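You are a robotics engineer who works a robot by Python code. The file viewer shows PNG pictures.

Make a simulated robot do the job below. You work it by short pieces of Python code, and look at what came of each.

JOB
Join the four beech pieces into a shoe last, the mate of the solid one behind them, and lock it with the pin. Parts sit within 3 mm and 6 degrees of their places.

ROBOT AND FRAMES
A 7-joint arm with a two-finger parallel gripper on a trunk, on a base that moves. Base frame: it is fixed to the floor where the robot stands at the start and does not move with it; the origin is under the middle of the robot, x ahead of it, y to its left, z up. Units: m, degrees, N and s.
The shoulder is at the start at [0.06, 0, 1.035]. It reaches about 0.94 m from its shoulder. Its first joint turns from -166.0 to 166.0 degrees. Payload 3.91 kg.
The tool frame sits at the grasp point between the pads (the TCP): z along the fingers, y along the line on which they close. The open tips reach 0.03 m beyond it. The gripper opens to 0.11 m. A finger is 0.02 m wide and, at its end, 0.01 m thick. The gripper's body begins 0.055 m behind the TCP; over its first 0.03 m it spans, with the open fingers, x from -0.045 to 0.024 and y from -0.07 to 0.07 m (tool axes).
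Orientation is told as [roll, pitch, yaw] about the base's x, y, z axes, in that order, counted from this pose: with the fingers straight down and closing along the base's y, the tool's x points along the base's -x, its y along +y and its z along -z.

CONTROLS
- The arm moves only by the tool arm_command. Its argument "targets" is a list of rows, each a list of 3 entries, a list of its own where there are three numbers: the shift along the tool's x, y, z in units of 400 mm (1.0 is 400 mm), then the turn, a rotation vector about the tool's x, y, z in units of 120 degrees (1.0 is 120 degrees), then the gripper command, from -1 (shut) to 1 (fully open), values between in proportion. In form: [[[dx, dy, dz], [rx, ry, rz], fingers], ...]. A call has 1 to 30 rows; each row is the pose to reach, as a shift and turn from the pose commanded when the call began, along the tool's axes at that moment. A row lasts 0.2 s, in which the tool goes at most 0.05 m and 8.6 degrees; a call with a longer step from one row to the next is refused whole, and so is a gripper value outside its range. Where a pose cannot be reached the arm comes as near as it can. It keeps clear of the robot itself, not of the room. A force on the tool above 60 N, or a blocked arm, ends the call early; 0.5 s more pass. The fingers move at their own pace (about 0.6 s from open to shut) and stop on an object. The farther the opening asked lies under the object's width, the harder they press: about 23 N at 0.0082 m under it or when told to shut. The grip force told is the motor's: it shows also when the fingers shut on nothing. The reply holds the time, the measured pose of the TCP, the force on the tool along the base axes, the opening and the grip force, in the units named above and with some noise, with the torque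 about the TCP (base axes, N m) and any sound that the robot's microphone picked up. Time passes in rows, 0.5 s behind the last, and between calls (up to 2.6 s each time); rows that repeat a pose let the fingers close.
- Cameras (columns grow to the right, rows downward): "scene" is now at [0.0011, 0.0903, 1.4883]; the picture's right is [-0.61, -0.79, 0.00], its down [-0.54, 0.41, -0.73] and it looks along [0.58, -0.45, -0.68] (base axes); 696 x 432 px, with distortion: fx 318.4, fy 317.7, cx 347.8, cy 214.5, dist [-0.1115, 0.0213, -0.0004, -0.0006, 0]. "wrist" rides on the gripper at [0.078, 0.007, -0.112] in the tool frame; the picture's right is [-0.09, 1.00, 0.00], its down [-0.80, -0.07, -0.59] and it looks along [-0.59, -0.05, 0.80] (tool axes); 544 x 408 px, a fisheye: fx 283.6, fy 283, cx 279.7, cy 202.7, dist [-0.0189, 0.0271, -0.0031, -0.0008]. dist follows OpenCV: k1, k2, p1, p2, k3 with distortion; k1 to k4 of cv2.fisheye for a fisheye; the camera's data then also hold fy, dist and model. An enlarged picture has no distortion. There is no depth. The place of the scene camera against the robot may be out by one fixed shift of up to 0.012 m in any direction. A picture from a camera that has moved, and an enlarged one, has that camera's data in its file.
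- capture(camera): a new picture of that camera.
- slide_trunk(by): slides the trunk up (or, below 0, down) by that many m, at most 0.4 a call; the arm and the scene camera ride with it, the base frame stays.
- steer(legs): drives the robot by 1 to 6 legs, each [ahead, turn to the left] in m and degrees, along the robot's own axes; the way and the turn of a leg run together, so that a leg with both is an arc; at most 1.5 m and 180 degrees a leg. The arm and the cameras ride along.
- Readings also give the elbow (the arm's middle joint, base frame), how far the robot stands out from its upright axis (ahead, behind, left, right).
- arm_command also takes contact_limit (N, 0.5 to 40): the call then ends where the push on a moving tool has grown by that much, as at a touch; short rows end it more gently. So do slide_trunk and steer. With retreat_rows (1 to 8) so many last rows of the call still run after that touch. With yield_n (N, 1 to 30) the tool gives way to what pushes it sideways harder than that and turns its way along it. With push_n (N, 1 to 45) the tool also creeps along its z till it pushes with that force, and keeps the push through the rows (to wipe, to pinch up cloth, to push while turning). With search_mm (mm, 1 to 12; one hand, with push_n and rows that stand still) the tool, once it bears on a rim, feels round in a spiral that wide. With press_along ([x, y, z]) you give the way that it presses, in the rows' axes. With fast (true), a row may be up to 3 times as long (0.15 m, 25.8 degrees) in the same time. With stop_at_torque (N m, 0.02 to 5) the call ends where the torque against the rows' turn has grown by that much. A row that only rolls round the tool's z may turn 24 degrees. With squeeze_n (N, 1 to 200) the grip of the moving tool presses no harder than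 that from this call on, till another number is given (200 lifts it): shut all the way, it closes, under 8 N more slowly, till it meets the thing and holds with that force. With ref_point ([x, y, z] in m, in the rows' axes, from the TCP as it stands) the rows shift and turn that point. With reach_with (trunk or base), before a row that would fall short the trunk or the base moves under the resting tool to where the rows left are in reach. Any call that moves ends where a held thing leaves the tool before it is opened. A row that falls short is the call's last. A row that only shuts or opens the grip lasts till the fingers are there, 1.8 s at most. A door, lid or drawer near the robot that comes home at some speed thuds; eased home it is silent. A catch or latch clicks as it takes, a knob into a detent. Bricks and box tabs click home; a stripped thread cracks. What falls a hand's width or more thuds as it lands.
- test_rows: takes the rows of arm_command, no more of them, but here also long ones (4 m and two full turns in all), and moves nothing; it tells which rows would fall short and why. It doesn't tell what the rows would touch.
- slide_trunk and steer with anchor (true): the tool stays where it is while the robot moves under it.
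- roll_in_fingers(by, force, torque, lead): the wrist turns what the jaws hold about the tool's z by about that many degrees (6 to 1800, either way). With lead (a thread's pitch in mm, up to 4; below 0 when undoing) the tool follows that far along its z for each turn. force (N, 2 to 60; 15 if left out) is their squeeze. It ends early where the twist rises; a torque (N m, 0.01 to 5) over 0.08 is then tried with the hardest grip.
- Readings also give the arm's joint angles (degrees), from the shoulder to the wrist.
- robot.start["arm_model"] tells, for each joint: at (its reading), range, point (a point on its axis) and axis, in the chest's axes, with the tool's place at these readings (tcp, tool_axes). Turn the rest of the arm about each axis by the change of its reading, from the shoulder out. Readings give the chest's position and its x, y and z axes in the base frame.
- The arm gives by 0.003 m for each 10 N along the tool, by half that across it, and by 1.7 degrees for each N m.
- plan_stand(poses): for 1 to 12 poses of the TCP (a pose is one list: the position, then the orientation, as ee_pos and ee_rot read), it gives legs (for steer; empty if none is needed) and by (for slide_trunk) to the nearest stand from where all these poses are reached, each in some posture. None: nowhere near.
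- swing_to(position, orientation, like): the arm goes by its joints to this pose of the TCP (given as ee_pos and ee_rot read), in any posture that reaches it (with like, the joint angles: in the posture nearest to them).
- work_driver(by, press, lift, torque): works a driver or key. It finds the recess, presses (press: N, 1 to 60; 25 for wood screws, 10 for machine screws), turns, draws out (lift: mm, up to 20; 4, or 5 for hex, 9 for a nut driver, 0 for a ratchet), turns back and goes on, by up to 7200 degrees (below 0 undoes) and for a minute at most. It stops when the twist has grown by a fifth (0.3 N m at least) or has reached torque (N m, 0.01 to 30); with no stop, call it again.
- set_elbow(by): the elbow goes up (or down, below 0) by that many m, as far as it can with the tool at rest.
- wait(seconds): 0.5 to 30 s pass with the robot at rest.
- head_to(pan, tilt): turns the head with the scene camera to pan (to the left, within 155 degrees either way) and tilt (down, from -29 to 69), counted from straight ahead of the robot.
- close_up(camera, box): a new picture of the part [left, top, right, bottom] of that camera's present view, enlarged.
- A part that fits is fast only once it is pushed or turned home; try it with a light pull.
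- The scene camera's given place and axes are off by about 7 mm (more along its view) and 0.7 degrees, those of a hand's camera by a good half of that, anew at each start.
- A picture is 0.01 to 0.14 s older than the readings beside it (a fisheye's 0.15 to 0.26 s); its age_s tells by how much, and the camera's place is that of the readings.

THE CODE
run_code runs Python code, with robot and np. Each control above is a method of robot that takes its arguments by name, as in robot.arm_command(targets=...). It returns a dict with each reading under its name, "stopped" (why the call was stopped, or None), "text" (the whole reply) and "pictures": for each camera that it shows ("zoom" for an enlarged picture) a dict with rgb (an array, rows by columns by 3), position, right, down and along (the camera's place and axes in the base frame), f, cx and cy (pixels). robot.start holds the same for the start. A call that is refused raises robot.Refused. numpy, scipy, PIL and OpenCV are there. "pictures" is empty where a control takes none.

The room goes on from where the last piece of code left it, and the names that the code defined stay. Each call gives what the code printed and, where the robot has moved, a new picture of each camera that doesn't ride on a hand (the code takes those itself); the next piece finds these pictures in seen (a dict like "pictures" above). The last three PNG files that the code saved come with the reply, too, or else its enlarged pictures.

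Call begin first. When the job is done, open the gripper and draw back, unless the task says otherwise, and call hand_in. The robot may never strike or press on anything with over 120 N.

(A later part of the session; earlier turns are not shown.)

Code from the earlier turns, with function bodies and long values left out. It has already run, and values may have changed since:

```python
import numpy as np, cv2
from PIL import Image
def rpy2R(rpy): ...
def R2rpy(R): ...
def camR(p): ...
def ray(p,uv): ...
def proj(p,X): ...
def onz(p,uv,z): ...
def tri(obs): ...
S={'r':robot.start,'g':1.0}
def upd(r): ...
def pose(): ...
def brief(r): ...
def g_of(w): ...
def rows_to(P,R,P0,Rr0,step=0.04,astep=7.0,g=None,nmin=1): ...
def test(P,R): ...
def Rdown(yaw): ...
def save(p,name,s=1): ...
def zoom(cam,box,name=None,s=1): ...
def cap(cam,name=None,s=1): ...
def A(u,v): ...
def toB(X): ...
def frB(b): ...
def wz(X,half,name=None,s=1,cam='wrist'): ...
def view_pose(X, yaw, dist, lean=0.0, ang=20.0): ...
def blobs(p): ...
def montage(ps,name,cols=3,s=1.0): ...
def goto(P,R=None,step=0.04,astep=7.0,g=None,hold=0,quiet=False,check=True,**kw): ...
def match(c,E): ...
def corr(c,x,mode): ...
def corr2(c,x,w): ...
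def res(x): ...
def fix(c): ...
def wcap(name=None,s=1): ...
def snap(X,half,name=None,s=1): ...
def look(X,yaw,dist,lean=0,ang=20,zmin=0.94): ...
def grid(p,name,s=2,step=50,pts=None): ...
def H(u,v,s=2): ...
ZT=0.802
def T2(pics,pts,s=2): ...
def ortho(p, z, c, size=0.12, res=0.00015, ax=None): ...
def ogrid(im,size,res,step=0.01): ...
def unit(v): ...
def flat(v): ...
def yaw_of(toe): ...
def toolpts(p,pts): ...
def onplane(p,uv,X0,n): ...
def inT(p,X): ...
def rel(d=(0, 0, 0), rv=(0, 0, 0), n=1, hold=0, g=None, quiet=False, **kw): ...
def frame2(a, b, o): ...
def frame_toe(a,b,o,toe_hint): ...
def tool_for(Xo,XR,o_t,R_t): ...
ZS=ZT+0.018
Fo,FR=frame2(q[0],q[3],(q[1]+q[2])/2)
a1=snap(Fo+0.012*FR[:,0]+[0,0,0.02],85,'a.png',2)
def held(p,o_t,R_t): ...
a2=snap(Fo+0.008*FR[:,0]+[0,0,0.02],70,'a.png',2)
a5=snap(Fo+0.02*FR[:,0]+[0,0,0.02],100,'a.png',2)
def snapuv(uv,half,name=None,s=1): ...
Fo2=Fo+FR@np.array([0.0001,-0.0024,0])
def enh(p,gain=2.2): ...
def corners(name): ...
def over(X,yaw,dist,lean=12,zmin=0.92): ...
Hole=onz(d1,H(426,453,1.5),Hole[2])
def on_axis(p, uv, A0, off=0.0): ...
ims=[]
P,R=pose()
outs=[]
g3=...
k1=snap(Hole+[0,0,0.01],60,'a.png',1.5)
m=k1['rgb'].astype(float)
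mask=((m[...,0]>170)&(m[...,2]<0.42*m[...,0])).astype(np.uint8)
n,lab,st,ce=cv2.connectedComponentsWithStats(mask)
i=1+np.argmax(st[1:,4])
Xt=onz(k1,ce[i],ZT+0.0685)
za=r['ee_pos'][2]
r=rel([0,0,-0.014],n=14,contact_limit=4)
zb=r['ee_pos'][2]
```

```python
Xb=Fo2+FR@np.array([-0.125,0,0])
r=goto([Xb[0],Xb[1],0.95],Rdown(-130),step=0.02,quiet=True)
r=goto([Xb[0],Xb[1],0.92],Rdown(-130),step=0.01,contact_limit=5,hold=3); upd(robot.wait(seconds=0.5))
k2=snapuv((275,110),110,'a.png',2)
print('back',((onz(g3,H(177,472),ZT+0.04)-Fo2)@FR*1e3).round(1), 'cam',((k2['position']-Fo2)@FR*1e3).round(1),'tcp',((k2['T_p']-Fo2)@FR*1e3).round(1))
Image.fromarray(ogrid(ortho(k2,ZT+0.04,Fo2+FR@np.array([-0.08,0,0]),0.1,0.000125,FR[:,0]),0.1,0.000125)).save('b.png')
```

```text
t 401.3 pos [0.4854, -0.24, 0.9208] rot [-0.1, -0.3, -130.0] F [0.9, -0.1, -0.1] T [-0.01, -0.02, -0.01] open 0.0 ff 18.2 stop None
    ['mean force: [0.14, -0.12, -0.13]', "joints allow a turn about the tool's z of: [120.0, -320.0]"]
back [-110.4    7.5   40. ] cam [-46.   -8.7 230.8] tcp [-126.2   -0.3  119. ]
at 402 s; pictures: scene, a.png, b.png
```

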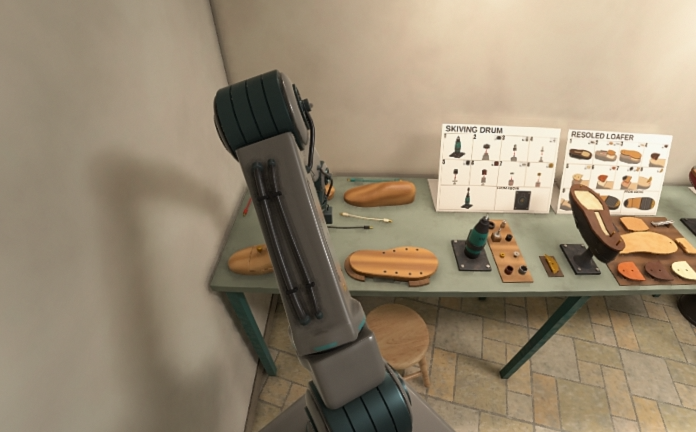

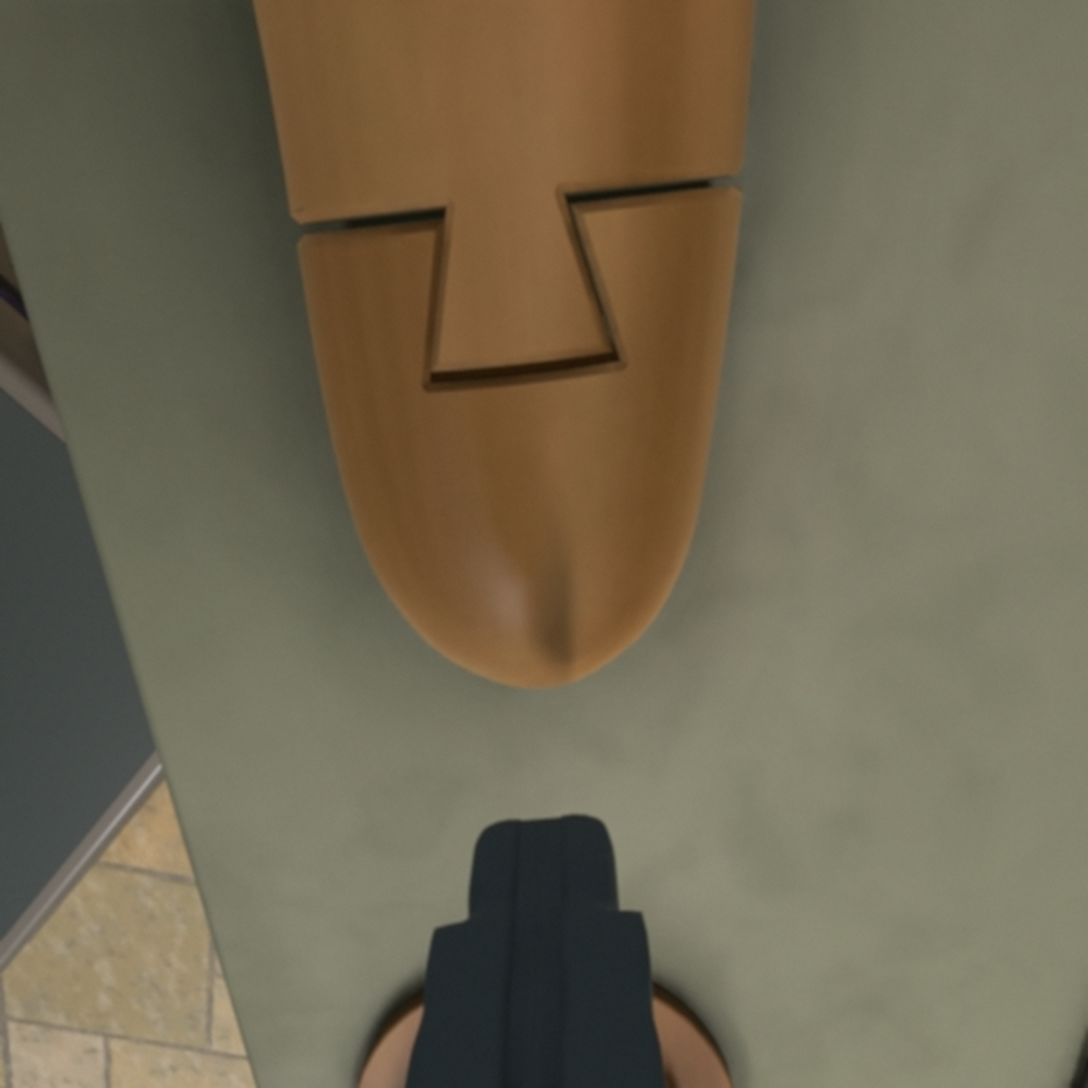

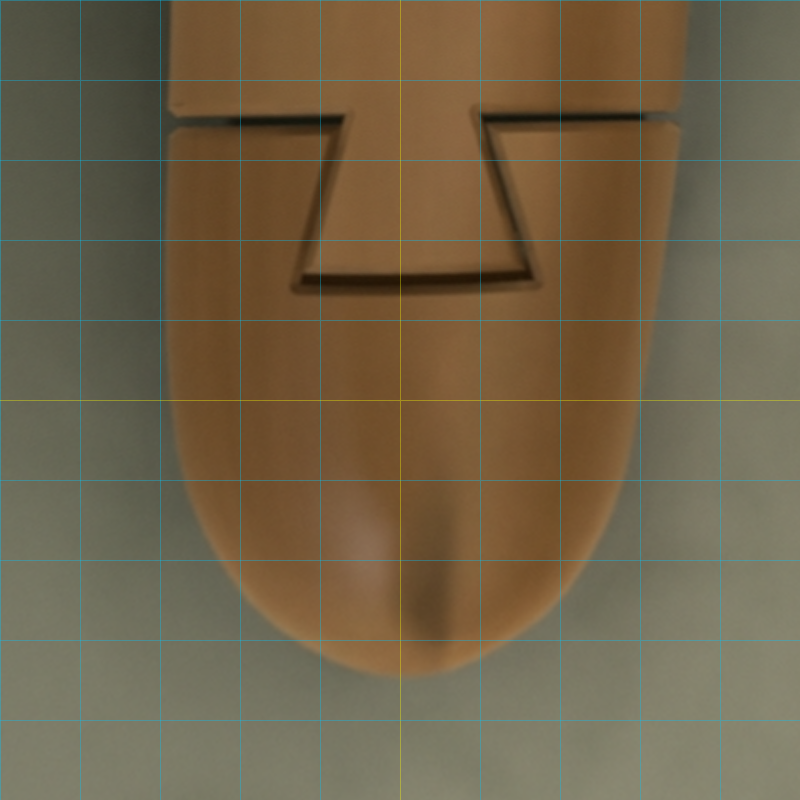

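```python
rel(FR@np.array([-0.006,-0.002,0]),n=2,quiet=True)
r=rel([0,0,-0.072],n=12,contact_limit=4,hold=2); assert not r['stopped']
ims=[]
def seam(tag=''):
    k=snapuv((275,110),110); o=ortho(enh(k,1.5),ZT+0.045,Fo2+FR@np.array([-0.055,-0.002,0]),0.08,0.0002,FR[:,0]); ims.append(ogrid(o,0.08,0.0002))
    print(tag,'tcp',((k['T_p']-Fo2)@FR*1e3).round(1),'F',np.array(S['r']['force'])@FR); return k
seam()
for dx in (0.006,0.002,0.002):
    r=rel(FR@np.array([dx,0,0]),n=5,contact_limit=6,hold=3,quiet=True); seam()
    if r['stopped']: break
montage(ims,'a.png',4)
```

```text
t 405.9 pos [0.484, -0.245, 0.8492] rot [0.0, -0.3, -130.0] F [0.7, -0.1, 0.0] T [0.01, 0.0, 0.0] open 0.0 ff 18.4 stop None
    ['mean force: [0.26, 0.2, 0.03]', "joints allow a turn about the tool's z of: [120.0, -320.0]"]
 tcp [-131.3   -2.6   46.9] F [ 0.3929 -0.5879  0.    ]
 tcp [-125.    -1.5   45.9] F [ 0.3492 -0.0898  0.    ]
 tcp [-122.9   -2.8   45.8] F [-0.231  -0.3415 -0.3   ]
 tcp [-121.5   -2.6   45.6] F [-1.2555  0.3516 -0.1   ]
at 411 s; pictures: scene, a.png
```

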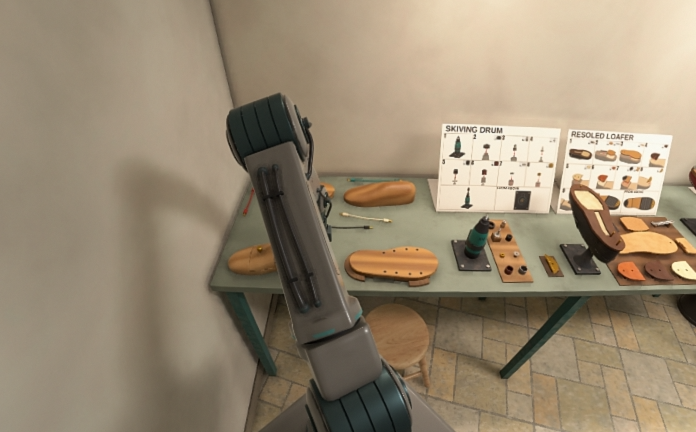

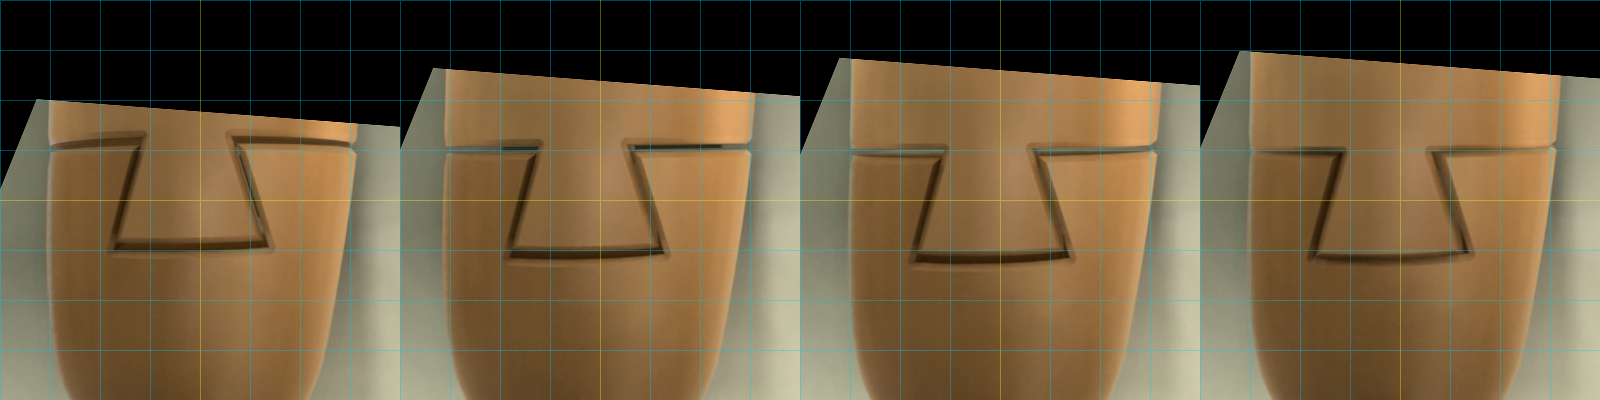

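```python
ims=[]
r=rel(FR@np.array([0.0013,0,0]),n=4,contact_limit=6,hold=3,quiet=True); seam()
rel(FR@np.array([-0.01,0,0]),n=3,quiet=True)
rel([0,0,0.12],n=8,quiet=True)
goto(frB([-0.19,0.56,0.98]),Rdown(-42),quiet=True,g=1)
outs=[]
for nm,x in (('waist/heel',-0.0425),('cap/waist',-0.0015),('toe/cap',0.0724)):
    X=Fo2+FR@np.array([x,0,0.045]); over(X,-42,0.24,14,zmin=0.925)
    s=snap(X,70); outs.append(ogrid(ortho(enh(s,1.3),X[2],X,0.10,0.0002,FR[:,0]),0.10,0.0002))
    if nm=='cap/waist': g3=snap(X,150,'c.png',2)
montage(outs,'b.png',3)
```

```text
tcp [-120.8   -2.7   45.5] F [-2.1566 -0.5907  1.1   ]
[-0.2089  0.575   0.9589] [24.6, 47.1, -0.1, 80.9, 4.5, 65.5, 15.2]
[-0.2499  0.5757  0.9589] [21.6, 49.2, 0.5, 76.9, 5.2, 67.1, 18.4]
[-0.3238  0.5768  0.9589] [15.3, 53.1, 1.0, 68.4, 5.6, 71.2, 24.8]
at 424 s; pictures: scene, c.png, b.png
```

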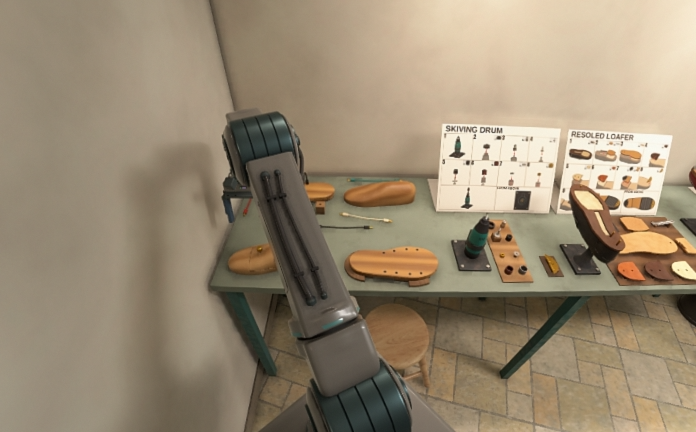

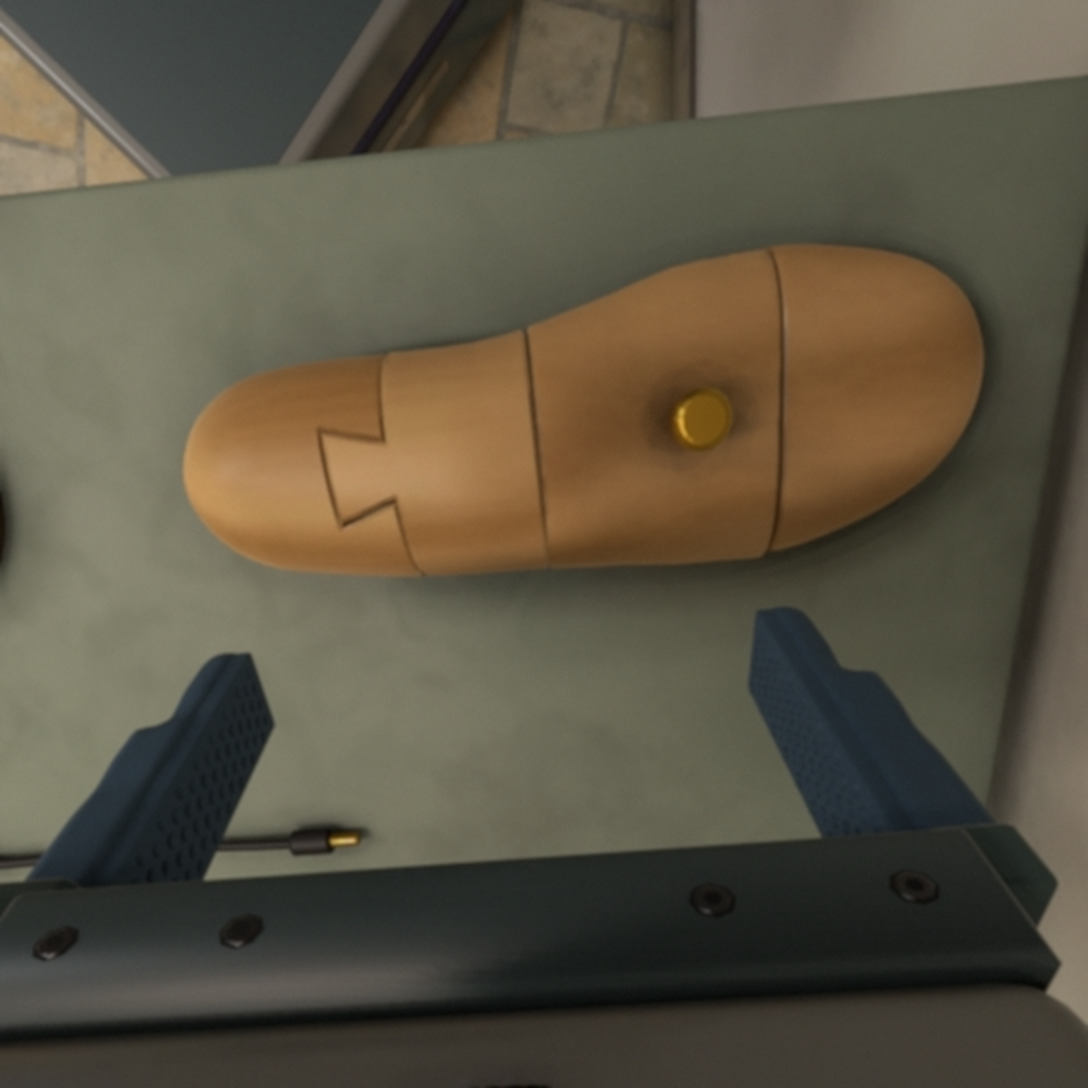

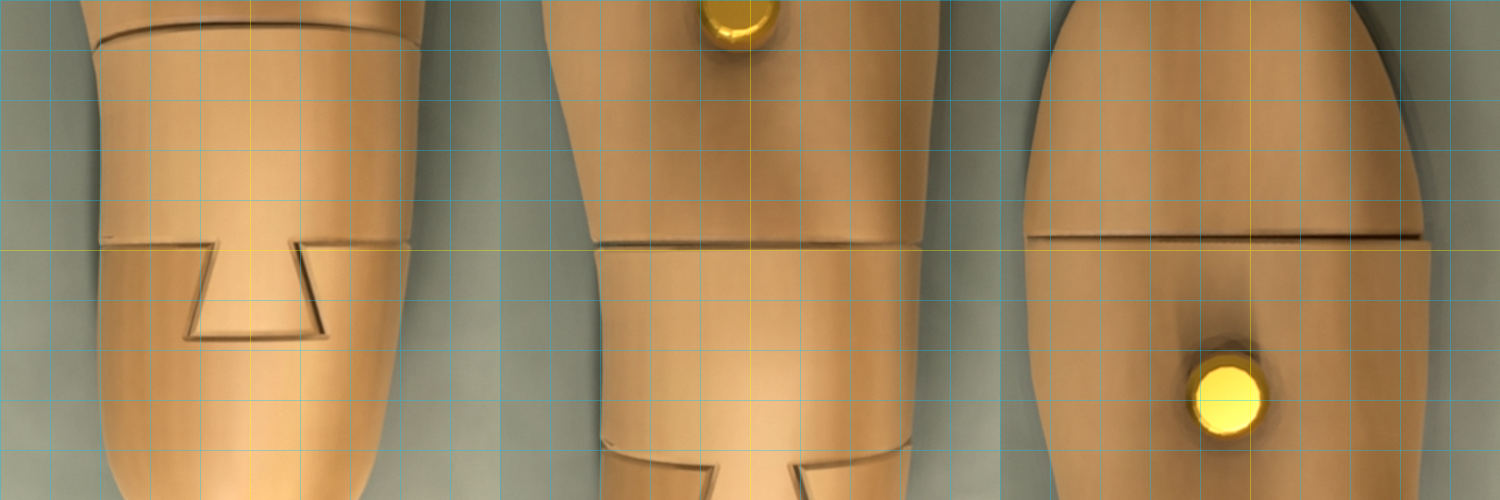

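```python
goto(frB([-0.2,0.5,1.08]),Rdown(-41),quiet=True)
goto([0.1,-0.42,1.15],Rdown(-60),quiet=True)
goto([-0.12,-0.45,1.18],Rdown(-80),quiet=True)
r=goto([-0.33,-0.36,1.18],Rdown(-100),hold=2)
upd(robot.slide_trunk(by=-0.08,anchor=True)); r=upd(robot.wait(seconds=1.0)); brief(r)
zZ=zoom('scene',[200,130,480,290],'a.png',1.6)
zoom('scene',[210,200,330,275],'b.png',1.6);
```

```text
t 432.4 pos [-0.3302, -0.3585, 1.1801] rot [0.0, -0.1, -99.8] F [0.1, 0.4, 0.0] T [-0.05, 0.04, -0.01] open 0.1097 ff 0.1 stop None
    ['mean force: [-0.31, -0.37, 0.29]', "joints allow a turn about the tool's z of: [250.0, -130.0]"]
t 435.2 pos [-0.329, -0.359, 1.1798] rot [0.0, -0.1, -99.8] F [-0.9, -0.1, -0.4] T [0.0, 0.01, 0.01] open 0.1097 ff 0.1 stop None
    ['mean force: [0.01, 0.07, -0.18]']
at 435 s; pictures: scene, a.png, b.png
```

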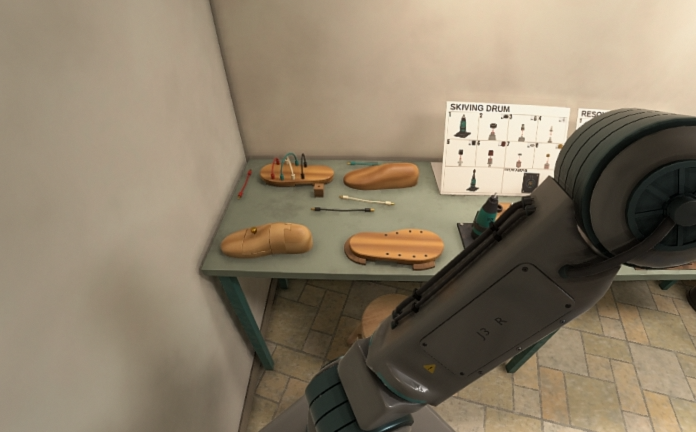

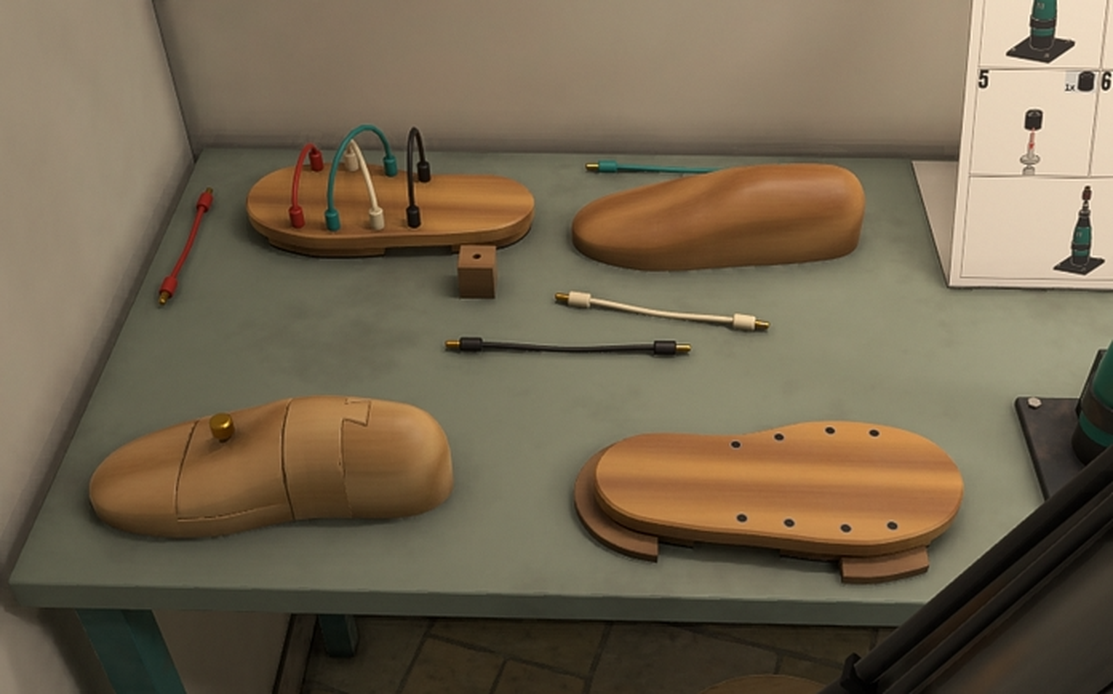

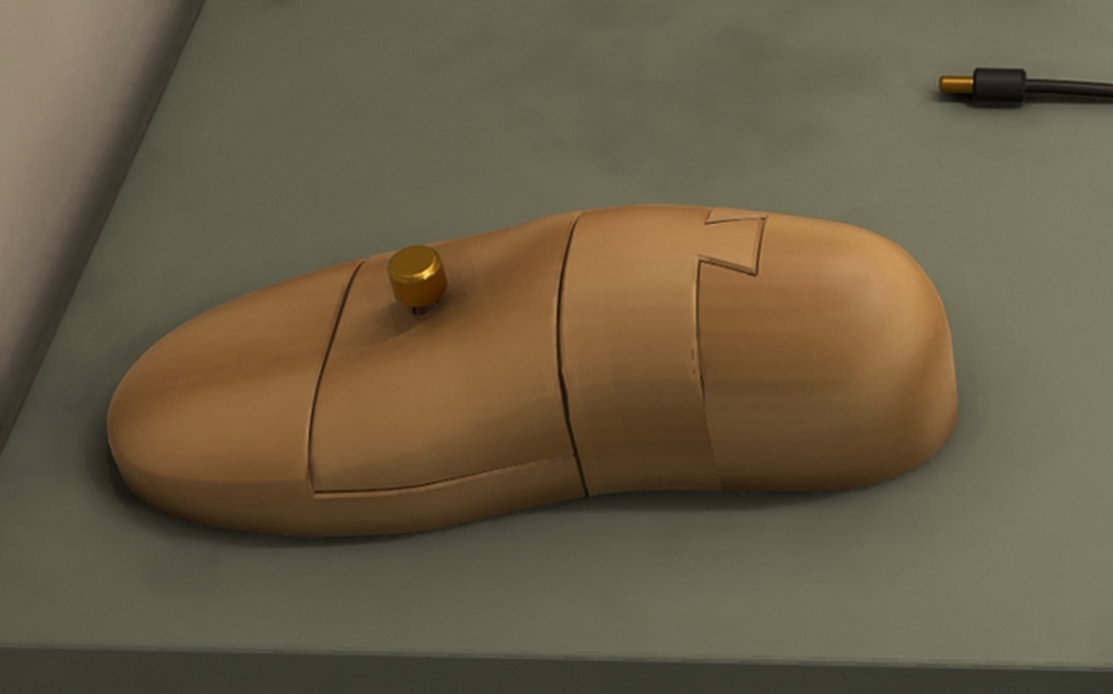

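Request:
hand_in()

```text
Handed in.
```

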